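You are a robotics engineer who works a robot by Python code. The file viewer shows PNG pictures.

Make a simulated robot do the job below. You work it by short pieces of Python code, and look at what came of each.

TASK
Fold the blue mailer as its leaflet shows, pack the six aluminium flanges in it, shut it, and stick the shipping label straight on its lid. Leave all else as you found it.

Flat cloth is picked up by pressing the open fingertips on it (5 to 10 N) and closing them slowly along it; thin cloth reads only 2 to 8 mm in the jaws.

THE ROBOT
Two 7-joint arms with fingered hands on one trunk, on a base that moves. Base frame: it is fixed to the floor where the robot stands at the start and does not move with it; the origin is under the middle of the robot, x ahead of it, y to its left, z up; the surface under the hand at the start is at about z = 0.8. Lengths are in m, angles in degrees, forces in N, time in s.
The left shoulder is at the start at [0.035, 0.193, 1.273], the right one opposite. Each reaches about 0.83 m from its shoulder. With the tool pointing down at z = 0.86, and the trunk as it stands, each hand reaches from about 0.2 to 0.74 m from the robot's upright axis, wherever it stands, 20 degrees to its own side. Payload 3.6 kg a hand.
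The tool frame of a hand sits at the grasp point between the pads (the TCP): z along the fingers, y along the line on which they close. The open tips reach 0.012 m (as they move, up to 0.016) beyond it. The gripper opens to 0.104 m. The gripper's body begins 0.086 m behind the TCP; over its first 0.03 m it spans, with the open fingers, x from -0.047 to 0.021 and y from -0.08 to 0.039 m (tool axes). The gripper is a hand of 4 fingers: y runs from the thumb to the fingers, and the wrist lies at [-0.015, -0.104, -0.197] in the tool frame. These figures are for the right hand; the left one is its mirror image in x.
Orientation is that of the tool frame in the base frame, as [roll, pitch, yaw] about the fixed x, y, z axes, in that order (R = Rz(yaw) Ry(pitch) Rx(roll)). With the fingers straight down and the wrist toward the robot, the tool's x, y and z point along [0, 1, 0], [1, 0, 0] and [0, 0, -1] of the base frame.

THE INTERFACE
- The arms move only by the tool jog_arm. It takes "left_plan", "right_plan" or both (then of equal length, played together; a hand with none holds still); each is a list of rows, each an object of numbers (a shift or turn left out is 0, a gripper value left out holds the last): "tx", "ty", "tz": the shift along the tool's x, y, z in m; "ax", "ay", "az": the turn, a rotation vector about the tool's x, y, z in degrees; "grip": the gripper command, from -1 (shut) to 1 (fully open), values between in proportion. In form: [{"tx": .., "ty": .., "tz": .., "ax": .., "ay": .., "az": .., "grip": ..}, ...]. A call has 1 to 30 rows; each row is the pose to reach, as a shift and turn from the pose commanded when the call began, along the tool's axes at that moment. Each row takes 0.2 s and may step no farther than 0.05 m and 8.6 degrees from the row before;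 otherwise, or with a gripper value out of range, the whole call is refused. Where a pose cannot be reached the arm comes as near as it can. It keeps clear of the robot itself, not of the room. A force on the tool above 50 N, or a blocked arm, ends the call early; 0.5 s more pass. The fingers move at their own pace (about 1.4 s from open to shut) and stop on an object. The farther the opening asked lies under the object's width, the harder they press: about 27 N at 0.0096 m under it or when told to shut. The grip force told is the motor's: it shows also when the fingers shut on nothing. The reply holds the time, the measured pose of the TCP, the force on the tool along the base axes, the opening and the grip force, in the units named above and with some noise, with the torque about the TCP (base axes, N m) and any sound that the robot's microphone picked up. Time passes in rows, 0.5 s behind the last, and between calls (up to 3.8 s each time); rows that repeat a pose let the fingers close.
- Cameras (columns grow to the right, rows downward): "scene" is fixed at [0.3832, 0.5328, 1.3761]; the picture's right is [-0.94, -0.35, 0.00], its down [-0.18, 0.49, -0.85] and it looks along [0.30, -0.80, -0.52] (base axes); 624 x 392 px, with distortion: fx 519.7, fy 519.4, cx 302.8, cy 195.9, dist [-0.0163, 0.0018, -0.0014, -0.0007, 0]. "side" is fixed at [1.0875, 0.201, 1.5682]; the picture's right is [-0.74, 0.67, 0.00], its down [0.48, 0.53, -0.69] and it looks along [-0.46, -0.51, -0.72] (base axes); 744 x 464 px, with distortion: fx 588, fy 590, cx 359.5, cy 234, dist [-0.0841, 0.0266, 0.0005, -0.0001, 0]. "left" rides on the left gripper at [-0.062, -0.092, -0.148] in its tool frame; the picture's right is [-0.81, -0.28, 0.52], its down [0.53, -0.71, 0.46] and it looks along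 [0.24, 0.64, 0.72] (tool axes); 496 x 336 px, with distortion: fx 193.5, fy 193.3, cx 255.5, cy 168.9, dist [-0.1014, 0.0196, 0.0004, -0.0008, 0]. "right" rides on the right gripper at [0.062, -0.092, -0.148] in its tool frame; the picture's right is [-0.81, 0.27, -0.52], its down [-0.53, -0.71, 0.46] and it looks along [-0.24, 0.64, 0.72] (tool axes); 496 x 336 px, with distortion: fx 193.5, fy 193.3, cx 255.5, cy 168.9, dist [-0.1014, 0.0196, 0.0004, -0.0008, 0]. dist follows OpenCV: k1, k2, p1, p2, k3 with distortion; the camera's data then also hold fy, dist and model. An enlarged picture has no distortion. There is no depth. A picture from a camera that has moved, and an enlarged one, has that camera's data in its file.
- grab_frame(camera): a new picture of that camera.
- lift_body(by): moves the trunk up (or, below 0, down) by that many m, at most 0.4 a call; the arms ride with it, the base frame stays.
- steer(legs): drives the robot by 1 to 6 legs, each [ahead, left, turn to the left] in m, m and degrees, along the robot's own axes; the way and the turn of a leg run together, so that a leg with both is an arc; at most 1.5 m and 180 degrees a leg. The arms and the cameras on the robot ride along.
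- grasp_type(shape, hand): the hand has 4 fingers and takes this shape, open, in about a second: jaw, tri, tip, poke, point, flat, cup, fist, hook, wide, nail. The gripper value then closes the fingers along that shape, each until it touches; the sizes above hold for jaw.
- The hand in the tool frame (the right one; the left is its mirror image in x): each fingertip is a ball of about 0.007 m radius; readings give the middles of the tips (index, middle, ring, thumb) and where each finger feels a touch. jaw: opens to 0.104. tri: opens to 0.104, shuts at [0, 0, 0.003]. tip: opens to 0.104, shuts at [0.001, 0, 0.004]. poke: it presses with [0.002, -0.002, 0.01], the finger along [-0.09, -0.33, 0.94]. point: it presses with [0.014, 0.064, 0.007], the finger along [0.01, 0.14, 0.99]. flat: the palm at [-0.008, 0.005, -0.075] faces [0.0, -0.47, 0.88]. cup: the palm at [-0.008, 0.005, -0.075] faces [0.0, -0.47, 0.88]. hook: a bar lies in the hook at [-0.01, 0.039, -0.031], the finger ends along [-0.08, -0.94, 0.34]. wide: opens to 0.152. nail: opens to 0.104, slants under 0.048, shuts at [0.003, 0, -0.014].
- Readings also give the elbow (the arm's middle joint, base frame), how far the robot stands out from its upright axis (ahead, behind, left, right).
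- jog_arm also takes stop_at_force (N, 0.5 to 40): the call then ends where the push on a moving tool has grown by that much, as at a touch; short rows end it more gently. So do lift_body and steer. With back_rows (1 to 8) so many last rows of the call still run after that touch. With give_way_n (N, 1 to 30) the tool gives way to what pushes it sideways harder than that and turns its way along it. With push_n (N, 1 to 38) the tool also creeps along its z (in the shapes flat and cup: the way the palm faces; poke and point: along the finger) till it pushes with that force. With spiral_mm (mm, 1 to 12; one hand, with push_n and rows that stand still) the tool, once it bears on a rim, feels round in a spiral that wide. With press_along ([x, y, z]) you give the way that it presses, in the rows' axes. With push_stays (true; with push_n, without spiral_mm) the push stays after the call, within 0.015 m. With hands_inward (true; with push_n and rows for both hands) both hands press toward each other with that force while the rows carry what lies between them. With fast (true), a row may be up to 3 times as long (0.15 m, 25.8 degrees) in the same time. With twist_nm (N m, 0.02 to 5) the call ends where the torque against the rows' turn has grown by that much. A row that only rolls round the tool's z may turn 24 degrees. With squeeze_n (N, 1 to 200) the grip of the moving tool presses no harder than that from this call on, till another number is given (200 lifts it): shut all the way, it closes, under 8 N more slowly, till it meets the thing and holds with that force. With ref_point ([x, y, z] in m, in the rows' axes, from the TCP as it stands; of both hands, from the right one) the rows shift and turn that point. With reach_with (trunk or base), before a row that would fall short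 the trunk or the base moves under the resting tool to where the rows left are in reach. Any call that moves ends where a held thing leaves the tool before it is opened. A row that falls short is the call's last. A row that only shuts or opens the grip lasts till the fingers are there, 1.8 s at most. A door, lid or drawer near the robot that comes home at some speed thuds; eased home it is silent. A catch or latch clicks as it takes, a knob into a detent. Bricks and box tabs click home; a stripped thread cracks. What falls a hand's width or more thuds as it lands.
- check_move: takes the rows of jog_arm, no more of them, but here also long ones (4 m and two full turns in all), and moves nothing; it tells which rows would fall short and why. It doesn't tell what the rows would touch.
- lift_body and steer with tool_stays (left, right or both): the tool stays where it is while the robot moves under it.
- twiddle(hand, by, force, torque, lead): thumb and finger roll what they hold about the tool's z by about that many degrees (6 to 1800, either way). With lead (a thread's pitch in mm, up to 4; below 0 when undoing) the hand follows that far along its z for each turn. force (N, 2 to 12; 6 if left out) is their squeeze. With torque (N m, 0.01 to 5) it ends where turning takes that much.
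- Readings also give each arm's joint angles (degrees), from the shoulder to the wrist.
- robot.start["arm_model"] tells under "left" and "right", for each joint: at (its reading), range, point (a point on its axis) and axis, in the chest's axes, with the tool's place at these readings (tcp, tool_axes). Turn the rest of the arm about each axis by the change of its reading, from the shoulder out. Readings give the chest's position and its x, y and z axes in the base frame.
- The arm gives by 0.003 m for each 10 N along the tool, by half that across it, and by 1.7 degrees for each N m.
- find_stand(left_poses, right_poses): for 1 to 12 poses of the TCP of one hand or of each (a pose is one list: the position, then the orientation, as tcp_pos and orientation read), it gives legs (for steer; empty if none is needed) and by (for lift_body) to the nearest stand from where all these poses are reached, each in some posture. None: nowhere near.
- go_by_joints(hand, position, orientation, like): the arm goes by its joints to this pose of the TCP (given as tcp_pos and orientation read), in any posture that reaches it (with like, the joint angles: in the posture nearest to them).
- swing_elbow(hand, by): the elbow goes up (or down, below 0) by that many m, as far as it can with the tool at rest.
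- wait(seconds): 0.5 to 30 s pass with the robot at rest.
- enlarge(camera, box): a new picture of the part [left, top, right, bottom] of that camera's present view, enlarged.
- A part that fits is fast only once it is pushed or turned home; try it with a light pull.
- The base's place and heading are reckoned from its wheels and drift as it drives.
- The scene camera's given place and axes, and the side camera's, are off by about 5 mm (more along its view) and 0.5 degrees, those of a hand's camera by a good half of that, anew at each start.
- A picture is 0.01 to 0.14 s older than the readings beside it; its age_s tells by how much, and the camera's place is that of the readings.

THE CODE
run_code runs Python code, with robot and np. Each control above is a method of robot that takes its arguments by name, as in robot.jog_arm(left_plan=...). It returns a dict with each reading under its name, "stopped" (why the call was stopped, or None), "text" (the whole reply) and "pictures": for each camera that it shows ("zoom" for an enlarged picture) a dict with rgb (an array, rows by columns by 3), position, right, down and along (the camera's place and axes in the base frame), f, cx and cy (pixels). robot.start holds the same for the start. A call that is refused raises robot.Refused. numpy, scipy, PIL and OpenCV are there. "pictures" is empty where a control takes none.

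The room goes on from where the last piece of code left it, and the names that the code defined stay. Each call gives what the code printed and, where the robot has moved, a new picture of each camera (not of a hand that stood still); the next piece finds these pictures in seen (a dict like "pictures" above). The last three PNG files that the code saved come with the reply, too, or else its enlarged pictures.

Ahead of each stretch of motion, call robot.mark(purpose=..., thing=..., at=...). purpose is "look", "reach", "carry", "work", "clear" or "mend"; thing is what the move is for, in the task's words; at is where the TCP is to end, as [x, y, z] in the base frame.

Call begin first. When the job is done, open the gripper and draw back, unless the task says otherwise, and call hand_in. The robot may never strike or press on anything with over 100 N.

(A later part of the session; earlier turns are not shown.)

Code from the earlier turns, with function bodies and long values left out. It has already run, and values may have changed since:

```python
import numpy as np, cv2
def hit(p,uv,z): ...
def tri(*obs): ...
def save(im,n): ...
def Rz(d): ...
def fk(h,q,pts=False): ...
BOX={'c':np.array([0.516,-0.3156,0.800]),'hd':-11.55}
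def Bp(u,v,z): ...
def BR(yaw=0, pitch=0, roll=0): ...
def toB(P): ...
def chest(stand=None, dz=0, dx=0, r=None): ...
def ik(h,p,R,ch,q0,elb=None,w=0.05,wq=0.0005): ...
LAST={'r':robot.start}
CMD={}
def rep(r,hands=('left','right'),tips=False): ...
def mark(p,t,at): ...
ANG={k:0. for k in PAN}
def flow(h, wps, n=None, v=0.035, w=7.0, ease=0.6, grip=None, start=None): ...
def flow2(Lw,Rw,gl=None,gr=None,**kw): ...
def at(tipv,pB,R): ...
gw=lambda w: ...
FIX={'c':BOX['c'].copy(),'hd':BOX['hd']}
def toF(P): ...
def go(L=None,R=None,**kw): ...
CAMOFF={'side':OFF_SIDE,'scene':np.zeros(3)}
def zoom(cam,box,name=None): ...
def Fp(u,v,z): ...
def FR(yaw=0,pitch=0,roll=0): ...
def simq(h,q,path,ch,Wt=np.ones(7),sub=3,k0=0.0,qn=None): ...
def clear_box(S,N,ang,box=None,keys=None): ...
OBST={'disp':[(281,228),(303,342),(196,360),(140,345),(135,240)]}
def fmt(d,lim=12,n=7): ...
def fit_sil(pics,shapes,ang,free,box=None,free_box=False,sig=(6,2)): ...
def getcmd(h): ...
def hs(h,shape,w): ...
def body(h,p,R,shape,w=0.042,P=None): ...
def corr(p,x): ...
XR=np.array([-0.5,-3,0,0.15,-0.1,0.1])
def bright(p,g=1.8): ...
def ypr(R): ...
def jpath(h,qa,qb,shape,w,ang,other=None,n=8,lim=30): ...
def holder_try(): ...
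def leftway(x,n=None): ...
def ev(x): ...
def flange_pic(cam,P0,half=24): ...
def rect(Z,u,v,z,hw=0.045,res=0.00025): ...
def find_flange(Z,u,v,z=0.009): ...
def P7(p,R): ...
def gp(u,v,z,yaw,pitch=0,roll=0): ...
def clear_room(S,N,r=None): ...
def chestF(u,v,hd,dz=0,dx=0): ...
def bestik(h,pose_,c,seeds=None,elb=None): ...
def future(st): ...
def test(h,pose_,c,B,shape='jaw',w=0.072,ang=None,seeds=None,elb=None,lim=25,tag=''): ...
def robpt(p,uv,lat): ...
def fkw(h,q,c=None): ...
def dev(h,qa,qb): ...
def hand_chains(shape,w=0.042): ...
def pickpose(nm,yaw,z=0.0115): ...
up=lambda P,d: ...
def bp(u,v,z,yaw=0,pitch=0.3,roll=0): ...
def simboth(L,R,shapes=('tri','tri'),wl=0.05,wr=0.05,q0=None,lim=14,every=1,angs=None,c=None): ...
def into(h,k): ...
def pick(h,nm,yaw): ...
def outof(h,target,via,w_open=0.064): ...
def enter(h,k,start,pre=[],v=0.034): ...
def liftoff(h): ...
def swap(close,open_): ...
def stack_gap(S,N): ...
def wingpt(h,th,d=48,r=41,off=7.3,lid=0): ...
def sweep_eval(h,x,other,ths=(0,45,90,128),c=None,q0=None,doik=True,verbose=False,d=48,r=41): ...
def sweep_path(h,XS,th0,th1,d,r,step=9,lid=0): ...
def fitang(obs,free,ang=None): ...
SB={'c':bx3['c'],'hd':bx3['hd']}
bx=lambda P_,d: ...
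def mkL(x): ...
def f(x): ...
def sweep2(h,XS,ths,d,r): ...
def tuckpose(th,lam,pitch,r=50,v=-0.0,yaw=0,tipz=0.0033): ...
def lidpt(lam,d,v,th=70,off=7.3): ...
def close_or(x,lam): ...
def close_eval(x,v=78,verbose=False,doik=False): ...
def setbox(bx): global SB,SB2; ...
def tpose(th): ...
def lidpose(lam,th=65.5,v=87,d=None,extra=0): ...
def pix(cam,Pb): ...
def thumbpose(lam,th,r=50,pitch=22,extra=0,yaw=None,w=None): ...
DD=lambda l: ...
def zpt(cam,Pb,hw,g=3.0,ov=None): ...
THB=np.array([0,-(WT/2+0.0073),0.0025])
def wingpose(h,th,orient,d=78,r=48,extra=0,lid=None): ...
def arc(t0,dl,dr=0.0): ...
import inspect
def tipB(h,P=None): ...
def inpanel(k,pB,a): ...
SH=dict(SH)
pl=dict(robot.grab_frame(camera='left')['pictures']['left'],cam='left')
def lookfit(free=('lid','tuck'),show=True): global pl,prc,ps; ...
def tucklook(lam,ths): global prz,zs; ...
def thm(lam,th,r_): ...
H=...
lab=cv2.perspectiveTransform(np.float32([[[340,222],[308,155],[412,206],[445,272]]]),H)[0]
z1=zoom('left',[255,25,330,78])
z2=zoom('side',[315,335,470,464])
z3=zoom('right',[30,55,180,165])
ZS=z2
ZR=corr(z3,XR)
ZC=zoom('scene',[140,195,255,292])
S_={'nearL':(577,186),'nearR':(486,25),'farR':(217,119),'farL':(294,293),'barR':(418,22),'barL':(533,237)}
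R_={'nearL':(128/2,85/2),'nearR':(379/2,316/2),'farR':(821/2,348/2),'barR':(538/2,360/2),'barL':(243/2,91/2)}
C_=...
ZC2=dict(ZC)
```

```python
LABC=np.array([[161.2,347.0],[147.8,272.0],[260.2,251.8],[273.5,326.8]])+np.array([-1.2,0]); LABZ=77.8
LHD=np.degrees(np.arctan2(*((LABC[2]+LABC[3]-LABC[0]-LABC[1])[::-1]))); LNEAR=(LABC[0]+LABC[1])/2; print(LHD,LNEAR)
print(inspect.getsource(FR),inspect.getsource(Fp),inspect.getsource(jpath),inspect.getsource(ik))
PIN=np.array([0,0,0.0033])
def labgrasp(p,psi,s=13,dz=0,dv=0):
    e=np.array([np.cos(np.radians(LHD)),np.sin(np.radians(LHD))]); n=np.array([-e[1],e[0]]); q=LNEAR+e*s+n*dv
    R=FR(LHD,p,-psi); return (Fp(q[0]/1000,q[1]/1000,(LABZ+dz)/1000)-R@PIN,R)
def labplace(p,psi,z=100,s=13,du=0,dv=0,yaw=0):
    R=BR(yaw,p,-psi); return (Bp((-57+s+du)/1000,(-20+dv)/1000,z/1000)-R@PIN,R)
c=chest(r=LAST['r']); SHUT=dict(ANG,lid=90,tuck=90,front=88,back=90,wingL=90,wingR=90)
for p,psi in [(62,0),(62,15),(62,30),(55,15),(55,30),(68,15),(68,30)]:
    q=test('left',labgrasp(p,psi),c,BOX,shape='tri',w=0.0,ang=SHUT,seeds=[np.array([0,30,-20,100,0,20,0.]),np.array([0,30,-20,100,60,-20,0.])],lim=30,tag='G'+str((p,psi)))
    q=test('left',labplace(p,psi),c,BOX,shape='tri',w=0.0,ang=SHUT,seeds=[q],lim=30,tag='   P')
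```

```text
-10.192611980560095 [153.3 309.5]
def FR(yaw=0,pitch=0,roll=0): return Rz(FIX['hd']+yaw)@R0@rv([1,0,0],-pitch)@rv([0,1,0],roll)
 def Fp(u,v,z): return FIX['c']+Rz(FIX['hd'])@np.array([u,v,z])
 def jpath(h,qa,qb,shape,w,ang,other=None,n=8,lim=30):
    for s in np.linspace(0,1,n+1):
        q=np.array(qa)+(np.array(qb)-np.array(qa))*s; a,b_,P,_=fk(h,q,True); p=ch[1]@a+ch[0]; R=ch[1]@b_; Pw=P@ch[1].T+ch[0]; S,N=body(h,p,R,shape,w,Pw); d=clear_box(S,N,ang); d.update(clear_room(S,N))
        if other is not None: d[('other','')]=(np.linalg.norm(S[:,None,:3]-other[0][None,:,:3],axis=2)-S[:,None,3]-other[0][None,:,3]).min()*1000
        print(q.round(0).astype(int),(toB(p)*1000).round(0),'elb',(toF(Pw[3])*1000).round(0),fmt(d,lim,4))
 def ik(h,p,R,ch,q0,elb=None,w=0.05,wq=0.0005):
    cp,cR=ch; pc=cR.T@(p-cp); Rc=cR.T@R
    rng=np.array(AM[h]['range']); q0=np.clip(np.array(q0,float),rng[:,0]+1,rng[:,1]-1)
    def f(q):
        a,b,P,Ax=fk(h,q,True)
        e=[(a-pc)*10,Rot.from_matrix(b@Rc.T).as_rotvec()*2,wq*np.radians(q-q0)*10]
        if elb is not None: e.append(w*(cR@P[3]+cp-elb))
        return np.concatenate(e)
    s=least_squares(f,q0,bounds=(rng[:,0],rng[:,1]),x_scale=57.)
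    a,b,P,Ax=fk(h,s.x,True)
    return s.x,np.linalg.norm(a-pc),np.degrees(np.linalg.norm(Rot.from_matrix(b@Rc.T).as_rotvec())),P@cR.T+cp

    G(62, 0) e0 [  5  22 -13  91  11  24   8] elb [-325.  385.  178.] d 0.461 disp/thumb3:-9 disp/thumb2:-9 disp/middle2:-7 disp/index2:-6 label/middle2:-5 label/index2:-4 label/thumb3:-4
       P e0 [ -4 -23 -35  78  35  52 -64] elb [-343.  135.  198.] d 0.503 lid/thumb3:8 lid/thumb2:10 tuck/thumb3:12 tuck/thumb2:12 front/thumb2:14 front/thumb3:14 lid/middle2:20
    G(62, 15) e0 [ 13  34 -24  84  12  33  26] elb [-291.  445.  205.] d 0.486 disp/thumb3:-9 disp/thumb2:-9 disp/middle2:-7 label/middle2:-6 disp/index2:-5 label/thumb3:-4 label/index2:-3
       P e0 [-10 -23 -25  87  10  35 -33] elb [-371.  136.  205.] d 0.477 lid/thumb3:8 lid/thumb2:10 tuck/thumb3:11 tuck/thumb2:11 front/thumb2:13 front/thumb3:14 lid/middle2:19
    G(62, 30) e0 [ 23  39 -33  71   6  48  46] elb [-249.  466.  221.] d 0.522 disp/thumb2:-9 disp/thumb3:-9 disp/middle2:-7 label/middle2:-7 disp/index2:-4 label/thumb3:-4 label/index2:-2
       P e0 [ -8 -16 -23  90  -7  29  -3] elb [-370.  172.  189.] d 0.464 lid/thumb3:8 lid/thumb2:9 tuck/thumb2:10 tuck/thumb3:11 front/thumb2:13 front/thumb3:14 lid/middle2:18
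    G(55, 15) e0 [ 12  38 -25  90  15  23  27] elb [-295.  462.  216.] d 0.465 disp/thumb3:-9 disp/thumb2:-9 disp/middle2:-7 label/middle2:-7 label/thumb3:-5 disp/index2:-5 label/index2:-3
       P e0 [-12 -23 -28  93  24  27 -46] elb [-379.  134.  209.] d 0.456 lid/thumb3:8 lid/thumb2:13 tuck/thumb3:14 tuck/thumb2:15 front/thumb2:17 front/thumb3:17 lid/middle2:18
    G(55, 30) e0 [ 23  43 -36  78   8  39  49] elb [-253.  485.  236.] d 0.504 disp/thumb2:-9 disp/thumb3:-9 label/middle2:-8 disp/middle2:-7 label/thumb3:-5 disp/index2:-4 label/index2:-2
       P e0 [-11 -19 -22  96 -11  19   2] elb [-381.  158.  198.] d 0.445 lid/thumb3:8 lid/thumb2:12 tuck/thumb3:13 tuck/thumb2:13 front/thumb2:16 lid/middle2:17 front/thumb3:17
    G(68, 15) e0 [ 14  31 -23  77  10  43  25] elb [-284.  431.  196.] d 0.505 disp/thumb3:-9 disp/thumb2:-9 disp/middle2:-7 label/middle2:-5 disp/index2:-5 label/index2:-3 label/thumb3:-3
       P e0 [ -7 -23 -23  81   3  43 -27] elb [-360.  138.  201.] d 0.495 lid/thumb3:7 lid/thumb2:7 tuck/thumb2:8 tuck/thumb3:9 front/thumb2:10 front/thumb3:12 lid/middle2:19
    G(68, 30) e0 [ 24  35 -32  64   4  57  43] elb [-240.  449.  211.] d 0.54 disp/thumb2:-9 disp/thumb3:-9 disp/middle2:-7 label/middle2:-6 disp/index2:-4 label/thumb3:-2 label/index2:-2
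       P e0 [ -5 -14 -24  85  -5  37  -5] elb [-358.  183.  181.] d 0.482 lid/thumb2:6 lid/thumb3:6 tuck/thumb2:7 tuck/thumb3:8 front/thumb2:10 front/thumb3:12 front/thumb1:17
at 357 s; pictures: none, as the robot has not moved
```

```python
OBST['disp']=[(281,228),(303,342),(196,360),(176,247)] if False else OBST['disp']; print(OBST['disp'])
for p,psi in [(58,30),(58,40),(58,48),(52,40),(64,40)]:
    q=test('left',labgrasp(p,psi),c,BOX,shape='tri',w=0.0,ang=SHUT,seeds=[np.array([20,40,-30,80,0,40,40.])],lim=-20,tag='G'+str((p,psi)))
    S,N=body('left',*labgrasp(p,psi),'tri',0.0,bestik('left',labgrasp(p,psi),c,[q])[2]); print('        table',{g:round(float((toF(S[N==g,:3])[:,2]-S[N==g,3]).min()*1000)) for g in ('wrist','cam','forearm','flange')})
    for elb in (None,Fp(-0.30,0.30,0.19),Fp(-0.25,0.36,0.22)):
        q2=test('left',labplace(p,psi),c,BOX,shape='tri',w=0.0,ang=SHUT,seeds=[np.array([10,10,-40,90,30,30,0.])],elb=elb,lim=-20,tag='   P')
    S,N=body('left',*labplace(p,psi),'tri',0.0,bestik('left',labplace(p,psi),c,[q2])[2]); print('        table',{g:round(float((toF(S[N==g,:3])[:,2]-S[N==g,3]).min()*1000)) for g in ('wrist','cam','forearm','flange')})
```

```text
[(281, 228), (303, 342), (196, 360), (140, 345), (135, 240)]
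    G(58, 30) e0 [ 22  40 -32  75   4  43  50] elb [-255.  473.  226.] d 0.512 
        table {'wrist': 32, 'cam': 66, 'forearm': 51, 'flange': 51}
       P e0 [ -5  -9 -31  94  22  24 -25] elb [-366.  204.  177.] d 0.453 
       P e0 [  1   0 -42  94  51  31 -46] elb [-341.  252.  163.] d 0.453 
       P e0 [ 12   9 -57  94  74  45 -58] elb [-293.  302.  158.] d 0.453 
        table {'wrist': 54, 'cam': 88, 'forearm': 43, 'flange': 73}
    G(58, 40) e0 [ 30  39 -38  63   0  55  60] elb [-221.  471.  231.] d 0.542 
        table {'wrist': 20, 'cam': 62, 'forearm': 43, 'flange': 42}
       P e0 [  1   0 -36  93  26  24 -15] elb [-344.  256.  163.] d 0.454 
       P e0 [  3   4 -41  93  39  27 -24] elb [-332.  276.  160.] d 0.454 
       P e0 [ 11  11 -53  93  61  36 -39] elb [-296.  316.  159.] d 0.454 
        table {'wrist': 42, 'cam': 84, 'forearm': 36, 'flange': 64}
    G(58, 48) e0 [ 37  36 -42  51  -3  67  68] elb [-190.  458.  231.] d 0.567 
        table {'wrist': 9, 'cam': 57, 'forearm': 34, 'flange': 33}
       P e0 [  6   7 -41  91  28  27  -5] elb [-318.  296.  159.] d 0.461 
       P e0 [  7   8 -42  91  31  28  -7] elb [-315.  300.  159.] d 0.461 
       P e0 [ 13  14 -52  91  50  33 -20] elb [-289.  330.  161.] d 0.461 
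        table {'wrist': 31, 'cam': 79, 'forearm': 30, 'flange': 56}
    G(52, 40) e0 [ 30  43 -41  69   1  48  65] elb [-226.  485.  242.] d 0.528 
        table {'wrist': 38, 'cam': 83, 'forearm': 61, 'flange': 55}
       P e0 [ -3  -3 -32  98  25  16 -14] elb [-358.  239.  168.] d 0.439 
       P e0 [  0   1 -36  98  43  18 -29] elb [-347.  259.  164.] d 0.439 
       P e0 [ 12  13 -54  98  76  34 -49] elb [-296.  322.  160.] d 0.439 
        table {'wrist': 61, 'cam': 105, 'forearm': 48, 'flange': 77}
    G(64, 40) e0 [ 31  36 -37  56   0  64  56] elb [-212.  455.  221.] d 0.557 
        table {'wrist': 1, 'cam': 41, 'forearm': 26, 'flange': 29}
       P e0 [  4   2 -39  89  24  33 -14] elb [-329.  268.  160.] d 0.471 
       P e0 [  6   5 -43  89  33  35 -20] elb [-319.  282.  159.] d 0.471 
       P e0 [ 13  11 -54  89  52  41 -32] elb [-289.  315.  159.] d 0.471 
        table {'wrist': 24, 'cam': 64, 'forearm': 24, 'flange': 51}
at 357 s; pictures: none, as the robot has not moved
```

```python
Tt=np.array(LAST['r']['right_fingertips']); print(Tt); FNG=(Tt[0]+Tt[1])/2
Rw=[at(THB,np.array([-92,4,106])/1000,BR(-6,16,0)),
    at(FNG,np.array([-11,-4,119])/1000,BR(-5,4,0)),
    at(FNG,np.array([-19,-4,101])/1000,BR(-4,1,0)),
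    at(FNG,np.array([-21,-4,86.5])/1000,BR(-4,0,0))]
R=flow('right',Rw,n=11,ease=0.6)
As=[]
for x in R:
    f=toB(x[0]+x[1]@FNG)*1000; lam=max(70.7,90-np.degrees(np.arctan2(f[2]-77.5,75.5-f[0])-np.arcsin(8.8/np.hypot(f[2]-77.5,75.5-f[0]))))
    As.append(dict(ANG,lid=lam,tuck=np.interp(lam,[70,90],[99,90]))); 
print([round(a['lid'],1) for a in As])
qq=simboth(None,R,shapes=('poke','tri'),wl=0.0,wr=0.088,lim=20,angs=As)
```

```text
[[ 0.0095  0.0506  0.0038]
 [-0.0093  0.0511  0.0032]
 [-0.0254 -0.0069 -0.054 ]
 [ 0.0005 -0.0506  0.0038]]
[70.7, 70.7, 70.7, 70.7, 70.7, 70.7, 70.7, 70.7, np.float64(78.4), np.float64(85.3), np.float64(89.9)]
0 hh64 L [82 16 71] [ 52  14 -39  67  71 -56  21] e0 elb [-95 357 233] back/index2:-6 lid/index2:-0 back/index1:11 
        R [-30  -1 123] [ 12  25 -38 132 -25 -67  47] e0 elb [-230 -221  180] tuck/thumb3:-3 tuck/thumb2:4 lid/thumb3:7
1 hh65 L [82 16 71] [ 52  14 -39  67  71 -56  21] e0 elb [-95 357 233] back/index2:-6 lid/index2:-0 back/index1:11 
        R [-34  -1 123] [ 13  25 -38 132 -22 -69  45] e0 elb [-226 -220  180] tuck/thumb3:2 tuck/thumb2:8 lid/thumb3:10
2 hh67 L [82 16 71] [ 52  14 -39  67  71 -56  21] e0 elb [-95 357 233] back/index2:-6 lid/index2:-0 back/index1:11 
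        R [-38  -1 123] [ 14  25 -38 133 -19 -72  44] e0 elb [-221 -219  179] tuck/thumb3:7 tuck/thumb2:12 lid/thumb3:14
3 hh69 L [82 16 71] [ 52  14 -39  67  71 -56  21] e0 elb [-95 357 233] back/index2:-6 lid/index2:-0 back/index1:11 
        R [-42  -1 123] [ 15  25 -37 134 -16 -76  42] e0 elb [-215 -216  179] tuck/thumb3:13 tuck/thumb2:17 lid/thumb3:18
4 hh71 L [82 16 71] [ 52  14 -39  67  71 -56  21] e0 elb [-95 357 233] back/index2:-6 lid/index2:-0 back/index1:11 
        R [-47  -1 122] [ 17  24 -37 135 -12 -80  41] e0 elb [-208 -214  179] lid/middle2:16 lid/index2:18 tuck/thumb3:19
5 hh73 L [82 16 71] [ 52  14 -39  67  71 -56  21] e0 elb [-95 357 233] back/index2:-6 lid/index2:-0 back/index1:11 
        R [-52   0 122] [ 18  24 -36 135  -9 -84  39] e0 elb [-201 -211  179] lid/middle2:11 lid/index2:13
6 hh76 L [82 16 71] [ 52  14 -39  67  71 -56  21] e0 elb [-95 357 233] back/index2:-6 lid/index2:-0 back/index1:11 
        R [-57   0 121] [ 19  23 -35 135  -6 -87  38] e0 elb [-195 -207  179] lid/middle2:6 lid/index2:8
7 hh79 L [82 16 71] [ 52  14 -39  67  71 -56  21] e0 elb [-95 357 233] back/index2:-6 lid/index2:-0 back/index1:11 
        R [-62   0 119] [ 20  23 -35 134  -3 -91  37] e0 elb [-190 -204  178] lid/middle2:0 lid/index2:2 lid/ring1:18
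8 hh84 L [82 16 71] [ 52  14 -39  67  71 -56  21] e0 elb [-95 357 233] back/index2:-6 lid/index2:-0 back/index1:11 
        R [-69   0 108] [ 20  23 -34 134  -1 -90  37] e0 elb [-193 -208  179] lid/middle2:-1 lid/index2:-0
9 hh84 L [82 16 71] [ 52  14 -39  67  71 -56  21] e0 elb [-95 357 233] back/index2:-6 lid/index2:-1 back/index1:11 
        R [-71  -1  97] [ 19  24 -35 132  -1 -89  37] e0 elb [-196 -209  179] lid/middle2:-1 lid/index2:-0
10 hh83 L [82 16 71] [ 52  14 -39  67  71 -56  21] e0 elb [-95 357 233] back/index2:-6 lid/index2:-1 back/index1:11 
        R [-72  -1  90] [ 19  24 -35 131  -1 -88  37] e0 elb [-198 -210  179] lid/middle2:-1 lid/index2:-0
at 357 s; pictures: none, as the robot has not moved
```

```python
mark('work','lid of the blue mailer',R[-1][0])
r=go(R=R,stop_at_force=14); rep(r,tips=True)
ANG.update(lid=90,tuck=90,wingL=90,wingR=90)
ps=zoom('side',[240,150,460,350]); a1,bx9=fit_sil([ps],SH,ANG,['lid','back','front'],box=SB,free_box=True)
save(bright(ps,1.7)['rgb'],'a.png')
prz=corr(zoom('right',[50,100,380,336]),XR); save(cv2.resize(bright(prz,2.2)['rgb'],None,fx=2,fy=2,interpolation=cv2.INTER_CUBIC),'b.png')
```

```text
t 360.1 stopped: None
  right tcpB [-71.5   0.3  90.4] F [ 0.5 -0.   2.2] w 0.0858 ff 0.1 elbowB [-0.396 -0.163  0.18 ] q [ 18  23 -34 132  -1 -88  36]
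    tipsB [[-20.4, 6.4, 87.0], [-21.1, -12.4, 87.5], [-80.5, -24.6, 144.3], [-123.5, 4.5, 86.3]]
   | left_touch: [[-0.0015, -0.0033, 0.0064], -, -, -]
   | right_touch: [-, [-0.0117, 0.0519, 0.0118], -, -]
   | right joints allow a turn about the tool's z of: [60.0, -260.0]
t 360.1 stopped: None
  left tcpB [81.7 16.2 69.8] F [ 1.4 -0.5 -0.6] w 0.0001 ff 0.1 elbowB [-0.148  0.356  0.232] q [ 52  14 -39  67  71 -56  22]
    tipsB [[81.4, 11.4, 68.4], [102.1, 53.4, 92.3], [104.9, 69.1, 86.9], [99.4, 39.4, 100.3]]
  right tcpB [-71.5   0.3  90.4] F [ 0.5 -0.   2.2] w 0.0858 ff 0.1 elbowB [-0.396 -0.163  0.18 ] q [ 18  23 -34 132  -1 -88  36]
    tipsB [[-20.4, 6.4, 87.0], [-21.1, -12.4, 87.5], [-80.5, -24.6, 144.3], [-123.5, 4.5, 86.3]]
   | left_touch: [[-0.0015, -0.0033, 0.0064], -, -, -]
   | right_touch: [-, [-0.0117, 0.0519, 0.0118], -, -]
   | right joints allow a turn about the tool's z of: [60.0, -260.0]
sil {'lid': 90.0, 'back': 92.6, 'front': 89.3} box [141.1  53.1   0. ] 14.86
at 360 s; pictures: scene, right, side, a.png, b.png
```

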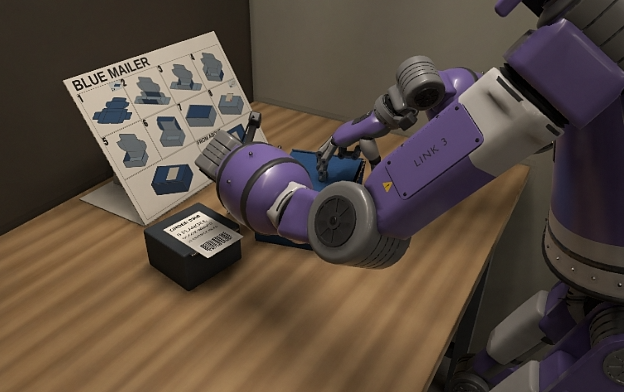

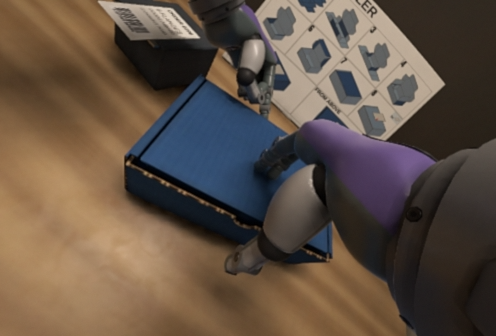

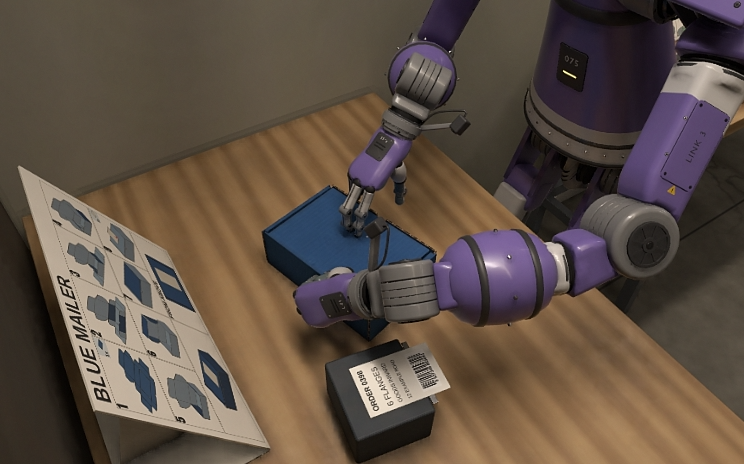

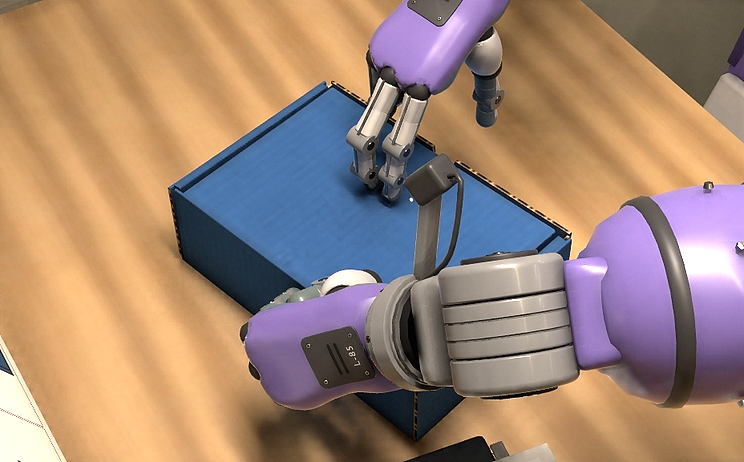

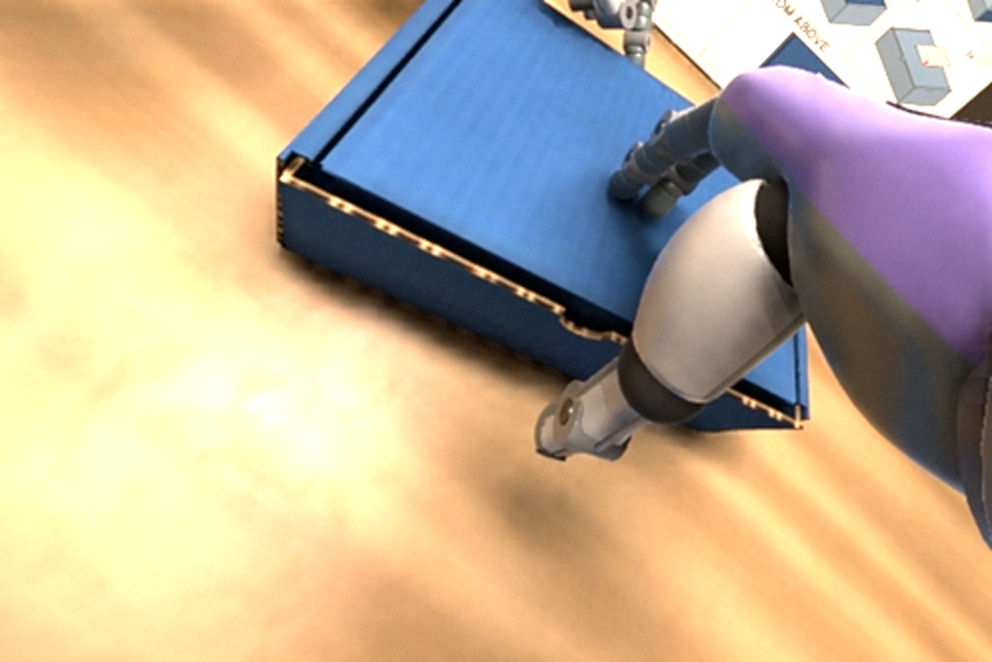

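```python
R=flow('right',[up(CMD['right'],-0.007)],n=5,ease=0)
mark('work','lid of the blue mailer',R[-1][0])
r=go(R=R,stop_at_force=6); rep(r,tips=True)
ps=zoom('side',[240,150,460,350]); save(bright(ps,1.7)['rgb'],'a.png')
prz=corr(zoom('right',[50,100,380,336]),XR); save(cv2.resize(bright(prz,2.2)['rgb'],None,fx=2,fy=2,interpolation=cv2.INTER_CUBIC),'b.png')
```

```text
t 361.6 stopped: None
  right tcpB [-70.9   0.6  86. ] F [-1.5  0.2  6.3] w 0.0851 ff 0.0 elbowB [-0.402 -0.166  0.181] q [ 17  24 -34 131  -2 -86  37]
    tipsB [[-19.7, 6.5, 82.8], [-21.7, -12.2, 82.7], [-80.2, -24.2, 139.9], [-122.9, 4.9, 81.7]]
   | left_touch: [[-0.0029, -0.0029, 0.0072], -, -, -]
   | right_touch: [-, [-0.0108, 0.0511, 0.0126], -, -]
   | right joints allow a turn about the tool's z of: [60.0, -260.0]
t 361.6 stopped: None
  left tcpB [81.4 16.2 69.8] F [ 0.4 -0.6  0.2] w 0.0001 ff 0.0 elbowB [-0.148  0.356  0.232] q [ 52  14 -39  67  71 -56  22]
    tipsB [[81.1, 11.5, 68.4], [101.8, 53.4, 92.3], [104.6, 69.1, 86.9], [99.1, 39.4, 100.3]]
  right tcpB [-70.9   0.6  86. ] F [-1.5  0.2  6.3] w 0.0851 ff 0.0 elbowB [-0.402 -0.166  0.181] q [ 17  24 -34 131  -2 -86  37]
    tipsB [[-19.7, 6.5, 82.8], [-21.7, -12.2, 82.7], [-80.2, -24.2, 139.9], [-122.9, 4.9, 81.7]]
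   | left_touch: [[-0.0029, -0.0029, 0.0072], -, -, -]
   | right_touch: [-, [-0.0108, 0.0511, 0.0126], -, -]
   | right joints allow a turn about the tool's z of: [60.0, -260.0]
at 362 s; pictures: scene, right, side, a.png, b.png
```

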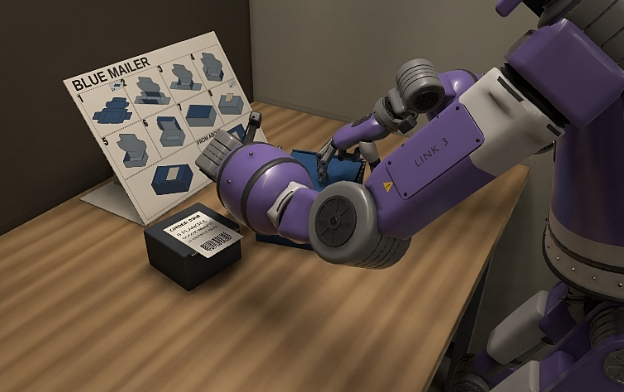

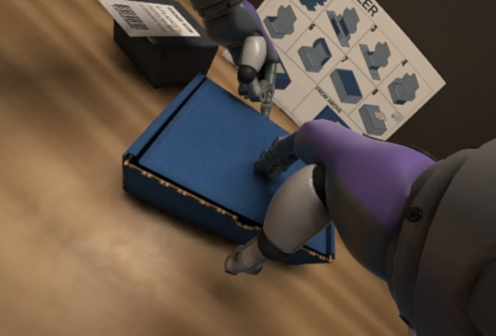

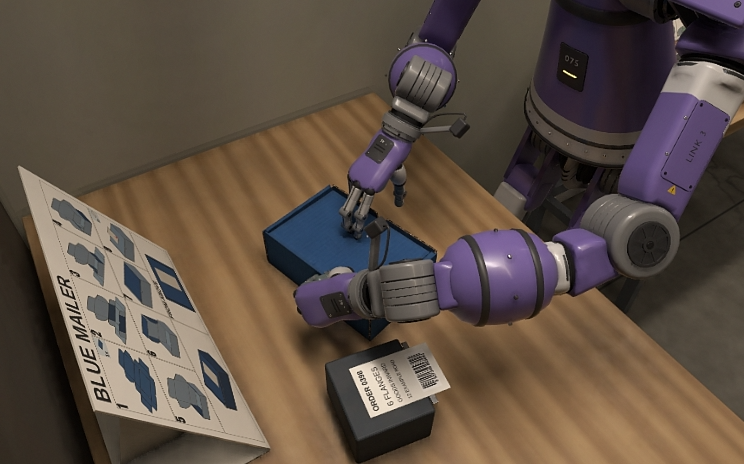

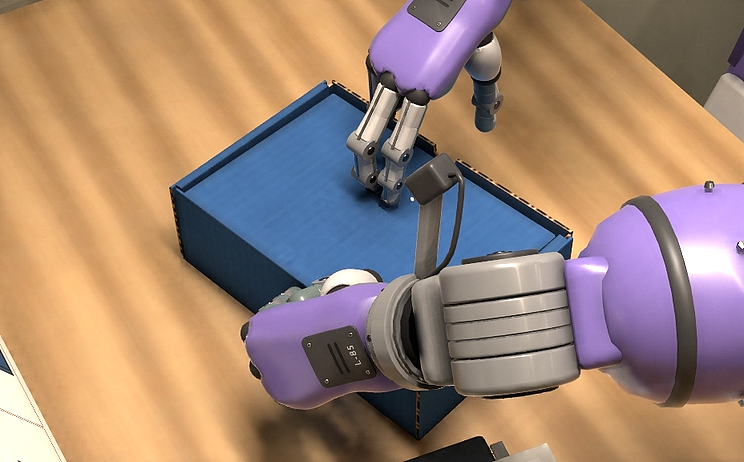

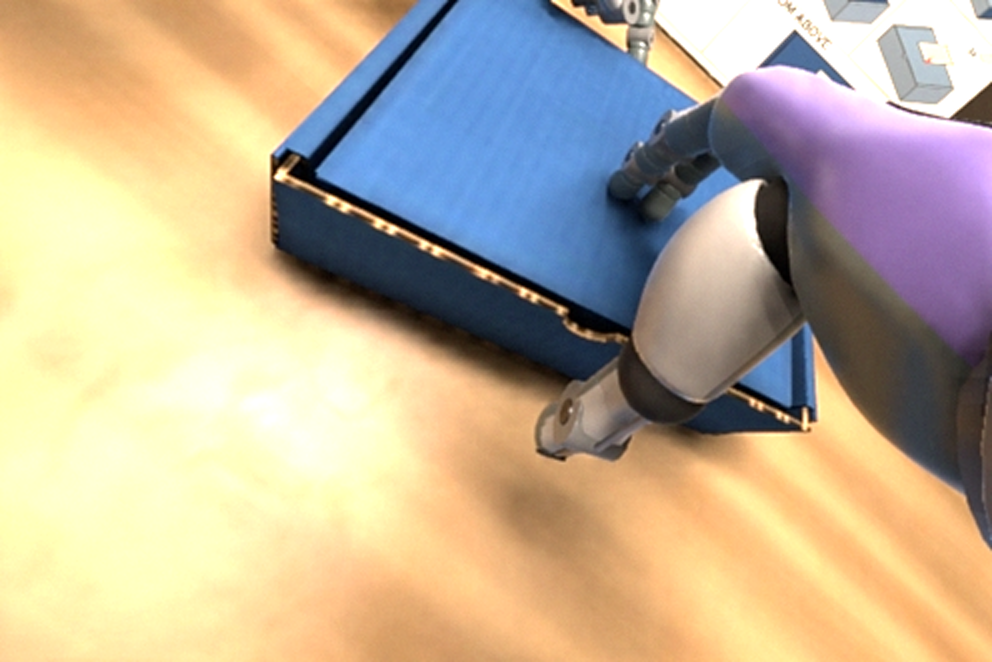

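```python
setbox(bx9); ANG.update(SHUT)
PP,PSI=57,38
G=labgrasp(PP,PSI); PRE=(G[0]-G[1]@np.array([0,0,0.062]),G[1]); print((toB(G[0])*1000).round(1),(toB(PRE[0])*1000).round(1),ypr(G[1]))
Lw=[bp(0.088,0.036,0.108,-27,-9,-50),bp(0.055,0.15,0.150,-27,15,-46),bp(0.022,0.262,0.135,-26,44,-41),PRE]
WAIT=bp(0.025,-0.085,0.145,40,4,0)
Rw=[bp(-0.066,-0.004,0.112,-1,0,0),bp(-0.02,-0.05,0.142,20,2,0),WAIT]
L,R=flow2(Lw,Rw,v=0.035,w=7); print(len(L))
qq=simboth(L,R,shapes=('poke','tri'),wl=0.0,wr=np.linspace(0.088,0.0,len(L)),lim=25)
```

```text
[ 89.4 241.6  79.2] [ 68.4 293.6 105.8] [-25.0516  57.     -38.    ]
13
0 hh84 L [85 22 86] [ 51  16 -38  71  71 -56  22] e0 elb [-98 366 234] lid/index2:2 back/index2:2 back/index1:21 
        R [-70  -2  94] [ 19  23 -34 132   0 -89  35] e0 elb [-196 -209  179] lid/middle2:3 lid/index2:4
1 hh88 L [ 88  33 105] [ 51  18 -37  76  71 -56  22] e0 elb [-104  380  234] lid/index2:20 back/index2:21 
        R [-68  -3 108] [ 21  24 -33 133   3 -91  34] e0 elb [-187 -209  181] lid/middle2:17 lid/index2:18
2 hh93 L [ 87  53 120] [ 48  22 -35  82  72 -54  20] e0 elb [-122  399  231]  
        R [-63  -6 117] [ 22  25 -32 133   7 -91  32] e0 elb [-178 -214  184] 
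3 hh99 L [ 78  83 135] [ 43  28 -32  91  73 -51  17] e0 elb [-151  425  227]  
        R [-55 -13 126] [ 24  27 -30 133  12 -89  28] e0 elb [-169 -224  191] 
4 hh121 L [ 66 119 146] [ 36  34 -27  98  78 -47  10] e0 elb [-188  451  227]  
        R [-45 -24 133] [ 26  29 -28 132  19 -87  24] e0 elb [-159 -236  199] 
5 hh156 L [ 54 153 150] [ 28  38 -22 102  85 -42  -1] e0 elb [-226  469  228]  
        R [-34 -36 138] [ 28  32 -25 129  26 -84  19] e0 elb [-150 -249  209] 
6 hh192 L [ 43 185 149] [ 19  39 -15 104  95 -39 -17] e0 elb [-264  474  226]  
        R [-23 -48 142] [ 30  34 -24 126  32 -80  14] e0 elb [-141 -259  218] 
7 hh228 L [ 31 215 145] [ 11  37  -6 104 106 -40 -36] e0 elb [-299  464  218]  
        R [-12 -57 143] [ 31  36 -23 123  39 -77   8] e0 elb [-134 -267  226] 
8 hh261 L [ 24 242 140] [  5  33   2 102 114 -45 -52] e0 elb [-322  444  207]  
        R [ -2 -65 144] [ 33  37 -23 120  44 -75   1] e0 elb [-127 -272  233] 
9 hh289 L [ 22 263 135] [  4  28   8  98 120 -52 -64] e0 elb [-329  426  197]  
        R [  7 -72 144] [ 35  38 -22 116  49 -73  -4] e0 elb [-120 -275  240] 
10 hh310 L [ 34 278 125] [  7  25  10  91 123 -57 -74] e0 elb [-317  412  188]  
        R [ 14 -78 145] [ 37  38 -23 113  54 -72 -10] e0 elb [-113 -277  244] 
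11 hh326 L [ 53 287 114] [ 11  23  12  82 126 -62 -81] e0 elb [-294  403  183]  
        R [ 21 -82 145] [ 38  39 -23 110  57 -72 -14] e0 elb [-107 -277  248] 
12 hh338 L [ 68 294 106] [ 15  21  12  74 127 -66 -87] e0 elb [-273  400  181] disp/index2:18 
        R [ 25 -85 145] [ 39  39 -23 108  59 -72 -18] e0 elb [-103 -277  250]
at 362 s; pictures: none, as the robot has not moved
```

```python
ch=chest(r=LAST['r'])
A_=bp(0.086,0.045,0.122,-27,-8,-50)
qA=simq('left',LAST['r']['left_joint angles'],flow('left',[A_]),ch)[-1][0]; print(qA.round(0))
for back in (0.062,):
    PRE=(G[0]-G[1]@np.array([0,0,back]),G[1])
    e,qP,P=bestik('left',PRE,ch,[np.array([22,42,-35,80,5,45,55.])]); print(e,qP.round(0))
    jpath('left',qA,qP,'poke',0,ANG,n=10,lim=60)
print(robot.go_by_joints.__doc__)
```

```text
[ 50.  21. -36.  81.  71. -57.  23.]
3.916824096494983e-07 [ 22.  50. -34.  74.   5.  53.  60.]
[ 50  21 -36  81  71 -57  23] [ 86.  45. 122.] elb [-112.  393.  235.] 
[ 47  24 -36  80  65 -46  27] [126.  78.  97.] elb [-127.  406.  231.] disp/ring0:19 disp/ring1:20 disp/ring2:24
[ 44  27 -36  79  58 -35  31] [160. 116.  80.] elb [-143.  419.  228.] disp/ring1:-4 disp/ring2:-4 disp/ring0:-3 label/ring1:0
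[ 41  30 -36  79  52 -24  34] [184. 157.  72.] elb [-159.  432.  227.] disp/ring1:-9 disp/ring2:-8 disp/index2:-8 disp/ring0:-7
[ 39  33 -35  78  45 -13  38] [199. 195.  72.] elb [-175.  444.  228.] disp/ring1:-8 disp/ring2:-8 disp/index2:-8 label/ring1:-3
[ 36  35 -35  77  38  -2  41] [203. 227.  77.] elb [-191.  456.  229.] disp/index2:-8 label/index2:-3 disp/thumb3:-0 disp/thumb2:-0
[ 33  38 -35  77  32   9  45] [196. 252.  86.] elb [-206.  468.  233.] disp/index2:-5 disp/thumb2:3 disp/thumb1:3 disp/thumb3:4
[ 30  41 -35  76  25  20  49] [179. 270.  95.] elb [-221.  479.  237.] disp/index2:6 disp/thumb2:9 disp/thumb3:10 disp/thumb1:16
[ 28  44 -35  75  19  31  52] [152. 280. 103.] elb [-236.  489.  243.] disp/index2:13 disp/thumb3:18 disp/thumb2:18 label/index2:23
[ 25  47 -34  75  12  42  56] [115. 287. 106.] elb [-250.  500.  251.] disp/index2:16 label/index2:21 disp/thumb3:27 disp/thumb2:27
[ 22  50 -34  74   5  53  60] [ 68. 294. 106.] elb [-262.  510.  259.] disp/index2:18
None
at 362 s; pictures: none, as the robot has not moved
```

```python
def jscore(h,qa,qb,shape,w,n=12):
    pts=[];m=1e9
    for s in np.linspace(0,1,n+1):
        q=np.array(qa)+(np.array(qb)-np.array(qa))*s; a,b_,P,_=fk(h,q,True); p=ch[1]@a+ch[0]; R_=ch[1]@b_; S,N=body(h,p,R_,shape,w,P@ch[1].T+ch[0]); d=clear_box(S,N,ANG,keys=['lid','spL']); d.update(clear_room(S,N)); pts.append(toB(p)*1000); m=min([m]+list(d.values()))
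    pts=np.array(pts); return m,np.linalg.norm(np.diff(pts,axis=0),axis=1).sum(),pts
q0=LAST['r']['left_joint angles']
for Bx in [(70,100,170,-27,5,-48),(50,140,175,-27,15,-46),(30,170,175,-27,25,-44),(10,170,160,-35,25,-50),(20,200,165,-40,30,-50),(0,200,150,-30,35,-44)]:
    B_=bp(Bx[0]/1000,Bx[1]/1000,Bx[2]/1000,*Bx[3:]); qB=simq('left',q0,flow('left',[bp(0.086,0.04,0.112,-27,-9,-50),B_]),ch)[-1][0]
    for back,dz in ((0.075,0.0),(0.09,0.02)):
        PRE=(G[0]-G[1]@np.array([0,0,back])+np.array([0,0,dz]),G[1])
        e,qP,P=bestik('left',PRE,ch,[np.array([20,42,-30,80,10,45,50.])]); m,Ln,pts=jscore('left',qB,qP,'poke',0)
        print(Bx,back,dz,qB.round(0),qP.round(0),'clear %.0f len %.0f'%(m,Ln),'mid',pts[6].round(0),'zmin %.0f'%pts[:,2].min())
```

```text
(70, 100, 170, -27, 5, -48) 0.075 0.0 [ 41.  32. -29.  99.  74. -52.  19.] [ 21.  52. -34.  75.   7.  54.  59.] clear 28 len 350 mid [185. 249. 122.] zmin 111
(70, 100, 170, -27, 5, -48) 0.09 0.02 [ 41.  32. -29.  99.  74. -52.  19.] [ 18.  57. -31.  81.  10.  52.  60.] clear 1000000000 len 352 mid [178. 258. 132.] zmin 129
(50, 140, 175, -27, 15, -46) 0.075 0.0 [ 30.  39. -23. 107.  80. -44.   7.] [ 21.  52. -34.  75.   7.  54.  59.] clear 28 len 310 mid [168. 269. 132.] zmin 111
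(50, 140, 175, -27, 15, -46) 0.09 0.02 [ 30.  39. -23. 107.  80. -44.   7.] [ 18.  57. -31.  81.  10.  52.  60.] clear 1000000000 len 308 mid [160. 276. 143.] zmin 138
(30, 170, 175, -27, 25, -44) 0.075 0.0 [ 19.  42. -16. 111.  90. -35. -10.] [ 21.  52. -34.  75.   7.  54.  59.] clear 28 len 287 mid [152. 291. 131.] zmin 111
(30, 170, 175, -27, 25, -44) 0.09 0.02 [ 19.  42. -16. 111.  90. -35. -10.] [ 18.  57. -31.  81.  10.  52.  60.] clear 1000000000 len 284 mid [145. 295. 142.] zmin 137
(10, 170, 160, -35, 25, -50) 0.075 0.0 [ 19.  35. -12. 102. 104. -51. -27.] [ 21.  52. -34.  75.   7.  54.  59.] clear -8 len 364 mid [160. 311.  85.] zmin 79
(10, 170, 160, -35, 25, -50) 0.09 0.02 [ 19.  35. -12. 102. 104. -51. -27.] [ 18.  57. -31.  81.  10.  52.  60.] clear -3 len 365 mid [154. 317.  98.] zmin 88
(20, 200, 165, -40, 30, -50) 0.075 0.0 [ 22.  34.  -7.  94. 113. -62. -38.] [ 21.  52. -34.  75.   7.  54.  59.] clear -8 len 411 mid [171. 342.  64.] zmin 57
(20, 200, 165, -40, 30, -50) 0.09 0.02 [ 22.  34.  -7.  94. 113. -62. -38.] [ 18.  57. -31.  81.  10.  52.  60.] clear -8 len 412 mid [166. 348.  78.] zmin 69
(0, 200, 150, -30, 35, -44) 0.075 0.0 [  7.  34.  -4. 107. 110. -43. -44.] [ 21.  52. -34.  75.   7.  54.  59.] clear -7 len 336 mid [140. 325.  80.] zmin 72
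(0, 200, 150, -30, 35, -44) 0.09 0.02 [  7.  34.  -4. 107. 110. -43. -44.] [ 18.  57. -31.  81.  10.  52.  60.] clear -5 len 335 mid [135. 330.  94.] zmin 81
at 362 s; pictures: none, as the robot has not moved
```

```python
B_=bp(0.052,0.135,0.178,-27,14,-46)
Lw=[bp(0.087,0.036,0.108,-27,-10,-50),B_]
WAIT=bp(0.02,-0.085,0.145,32,4,0)
Rw=[bp(-0.066,-0.004,0.112,-1,0,0),bp(-0.02,-0.05,0.14,17,2,0),WAIT]
L,R=flow2(Lw,Rw,v=0.035,w=7); n=len(L)
R=[(x[0],x[1],(None if i<1 else float(np.interp(i,[1,n-1],[gw(0.07),gw(0.002)])))) for i,x in enumerate(R)]
print(n,gw(0.088),gw(0.002))
mark('clear','lid of the blue mailer',WAIT[0])
r=go(L=L,R=R)
SH['right']=('tri',0.002)
ps=zoom('side',[240,150,460,350]); save(bright(ps,1.7)['rgb'],'a.png')
a1,bx9=fit_sil([ps],SH,ANG,['lid','back','front'],box=SB,free_box=True)
save(cv2.resize(bright(zoom('scene',[235,125,395,265]),2.0)['rgb'],None,fx=1.5,fy=1.5,interpolation=cv2.INTER_CUBIC),'b.png')
```

```text
7 0.6923076923076923 -0.9615384615384616
t 363.6 stopped: None
  left tcpB [ 51.7 135.3 178.6] F [-0.3 -0.4  0.5] w 0.0001 ff 0.1 elbowB [-0.233  0.496  0.239] q [ 32  39 -24 107  78 -44  11]
    tipsB [[48.8, 133.2, 178.3], [60.6, 175.9, 202.7], [66.2, 190.8, 197.2], [53.8, 163.1, 210.3]]
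  right tcpB [ 19.7 -85.5 145.8] F [-0.6 -0.2  0.1] w 0.0264 ff 0.1 elbowB [-0.332 -0.259  0.248] q [ 37  40 -23 113  52 -70  -7]
    tipsB [[30.7, -67.1, 143.1], [39.9, -82.9, 142.9], [23.9, -112.5, 199.3], [0.3, -97.6, 141.4]]
   | left joints allow a turn about the tool's z of: [170.0, -160.0]
   | right joints allow a turn about the tool's z of: [130.0, -180.0]
sil {'lid': 92.3, 'back': 89.8, 'front': 89.3} box [139.8  52.4   0. ] 15.21
at 364 s; pictures: scene, right, left, side, a.png, b.png
```

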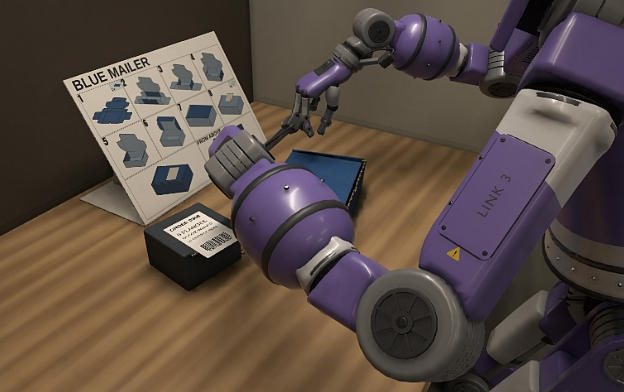

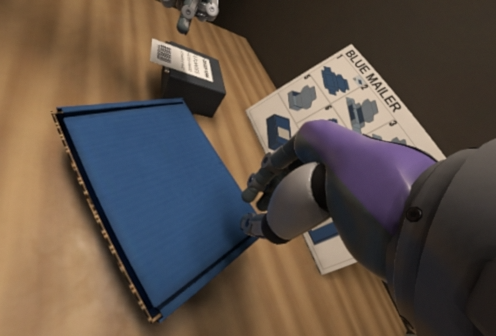

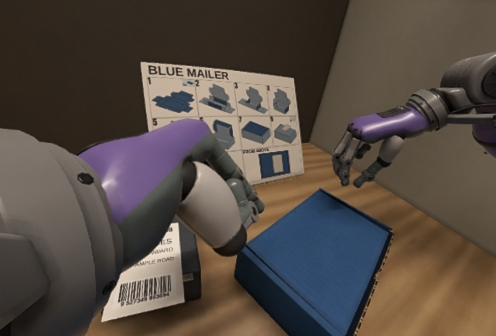

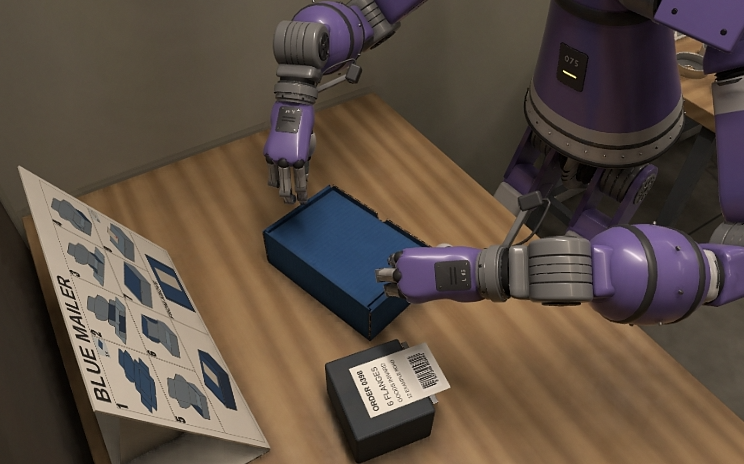

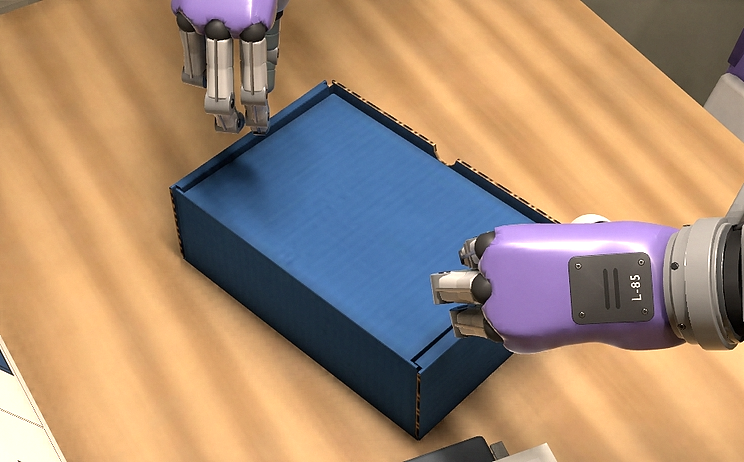

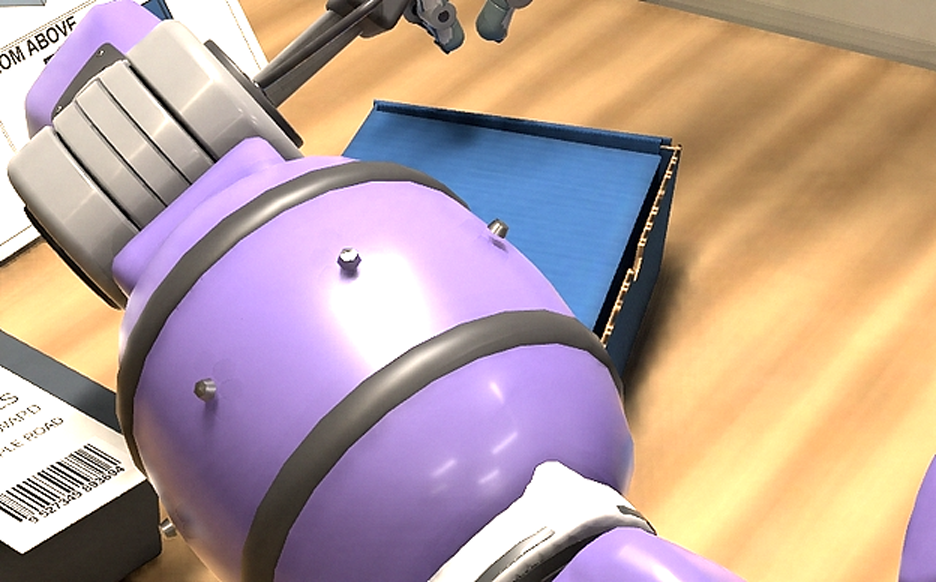

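```python
setbox(bx9); ANG.update(lid=92.2,back=90,front=88)
ZL1=zoom('left',[85,205,225,336])
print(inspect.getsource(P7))
ch=chest(r=LAST['r'])
PRE=(G[0]-G[1]@np.array([0,0,0.078])+np.array([0,0,0.012]),G[1])
e,qP,P=bestik('left',PRE,ch,[np.array([20,42,-30,80,10,45,50.])]); m,Ln,pts=jscore('left',LAST['r']['left_joint angles'],qP,'poke',0); print(qP.round(0),m,Ln,pts.round(0).tolist())
S,N=body('left',*PRE,'jaw',0.104,P); print(fmt(clear_room(S,N),40))
assert m>25
mark('reach','shipping label',PRE[0])
p7=P7(PRE); print(p7)
r=robot.go_by_joints(hand='left',position=p7[:3],orientation=p7[3:],like=[float(x) for x in qP]); rep(r,['left']); CMD['left']=PRE
if not r['stopped']:
    r=robot.grasp_type(shape='tri',hand='left'); rep(r,['left'],tips=True); SH['left']=('tri',0.104)
print(getcmd('left'))
pl=dict(robot.grab_frame(camera='left')['pictures']['left'],cam='left'); save(cv2.resize(bright(pl,1.6)['rgb'],None,fx=2,fy=2,interpolation=cv2.INTER_CUBIC),'a.png')
save(cv2.resize(bright(ZL1,1.5)['rgb'],None,fx=2,fy=2,interpolation=cv2.INTER_CUBIC),'b.png')
```

```text
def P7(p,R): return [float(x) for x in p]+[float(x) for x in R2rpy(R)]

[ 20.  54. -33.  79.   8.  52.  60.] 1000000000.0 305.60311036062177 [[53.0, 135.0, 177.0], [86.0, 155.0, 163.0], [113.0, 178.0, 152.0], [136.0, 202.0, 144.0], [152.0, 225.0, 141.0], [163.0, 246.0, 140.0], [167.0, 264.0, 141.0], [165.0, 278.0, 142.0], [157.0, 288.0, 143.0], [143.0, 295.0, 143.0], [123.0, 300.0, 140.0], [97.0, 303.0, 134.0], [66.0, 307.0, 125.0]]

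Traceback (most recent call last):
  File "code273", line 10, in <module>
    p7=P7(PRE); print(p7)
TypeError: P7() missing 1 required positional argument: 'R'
at 364 s; pictures: 965_zoom.png
```

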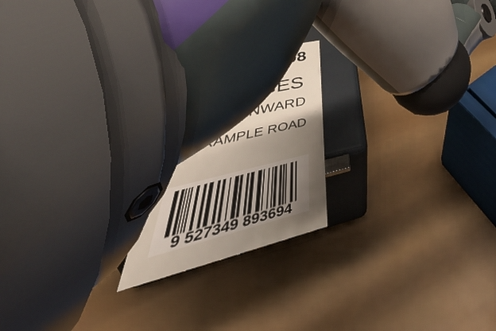

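```python
p7=P7(*PRE); print(p7)
r=robot.go_by_joints(hand='left',position=p7[:3],orientation=p7[3:],like=[float(x) for x in qP]); rep(r,['left']); CMD['left']=PRE
if not r['stopped']:
    r=robot.grasp_type(shape='tri',hand='left'); rep(r,['left'],tips=True); SH['left']=('tri',0.104)
print(getcmd('left'))
pl=dict(robot.grab_frame(camera='left')['pictures']['left'],cam='left'); save(cv2.resize(bright(pl,1.6)['rgb'],None,fx=2,fy=2,interpolation=cv2.INTER_CUBIC),'a.png')
for k,uv in (('nearL',(117,291)),('nearR',(328,226))): print(k,(toF(hit(ZL1,uv,0.8778))*1000).round(1))
```

```text
[0.7061103946936068, 0.020715740960498955, 0.9246924491554199, 117.1006499068228, 19.59158896224342, 36.40235284818941]
t 366.7 stopped: None
  left tcpB [ 64.6 306.2 124.3] F [ 0.6 -0.8 -0.2] w 0.0001 ff 0.0 elbowB [-0.274  0.566  0.277] q [ 19  54 -33  79   9  52  59]
t 367.6 stopped: None
  left tcpB [ 66.8 306.9 125. ] F [-0.3  0.  -0.4] w 0.0976 ff 0.0 elbowB [-0.274  0.566  0.277] q [ 20  54 -34  79   9  52  59]
    tipsB [[90.2, 287.3, 170.5], [104.0, 294.7, 168.1], [64.1, 366.4, 134.4], [39.8, 316.7, 76.8]]
[-0.6714  0.3115  0.0279]
nearL [157.3 344.6  77.8]
nearR [143.6 270.6  77.8]
at 368 s; pictures: scene, right, left, side, a.png
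```

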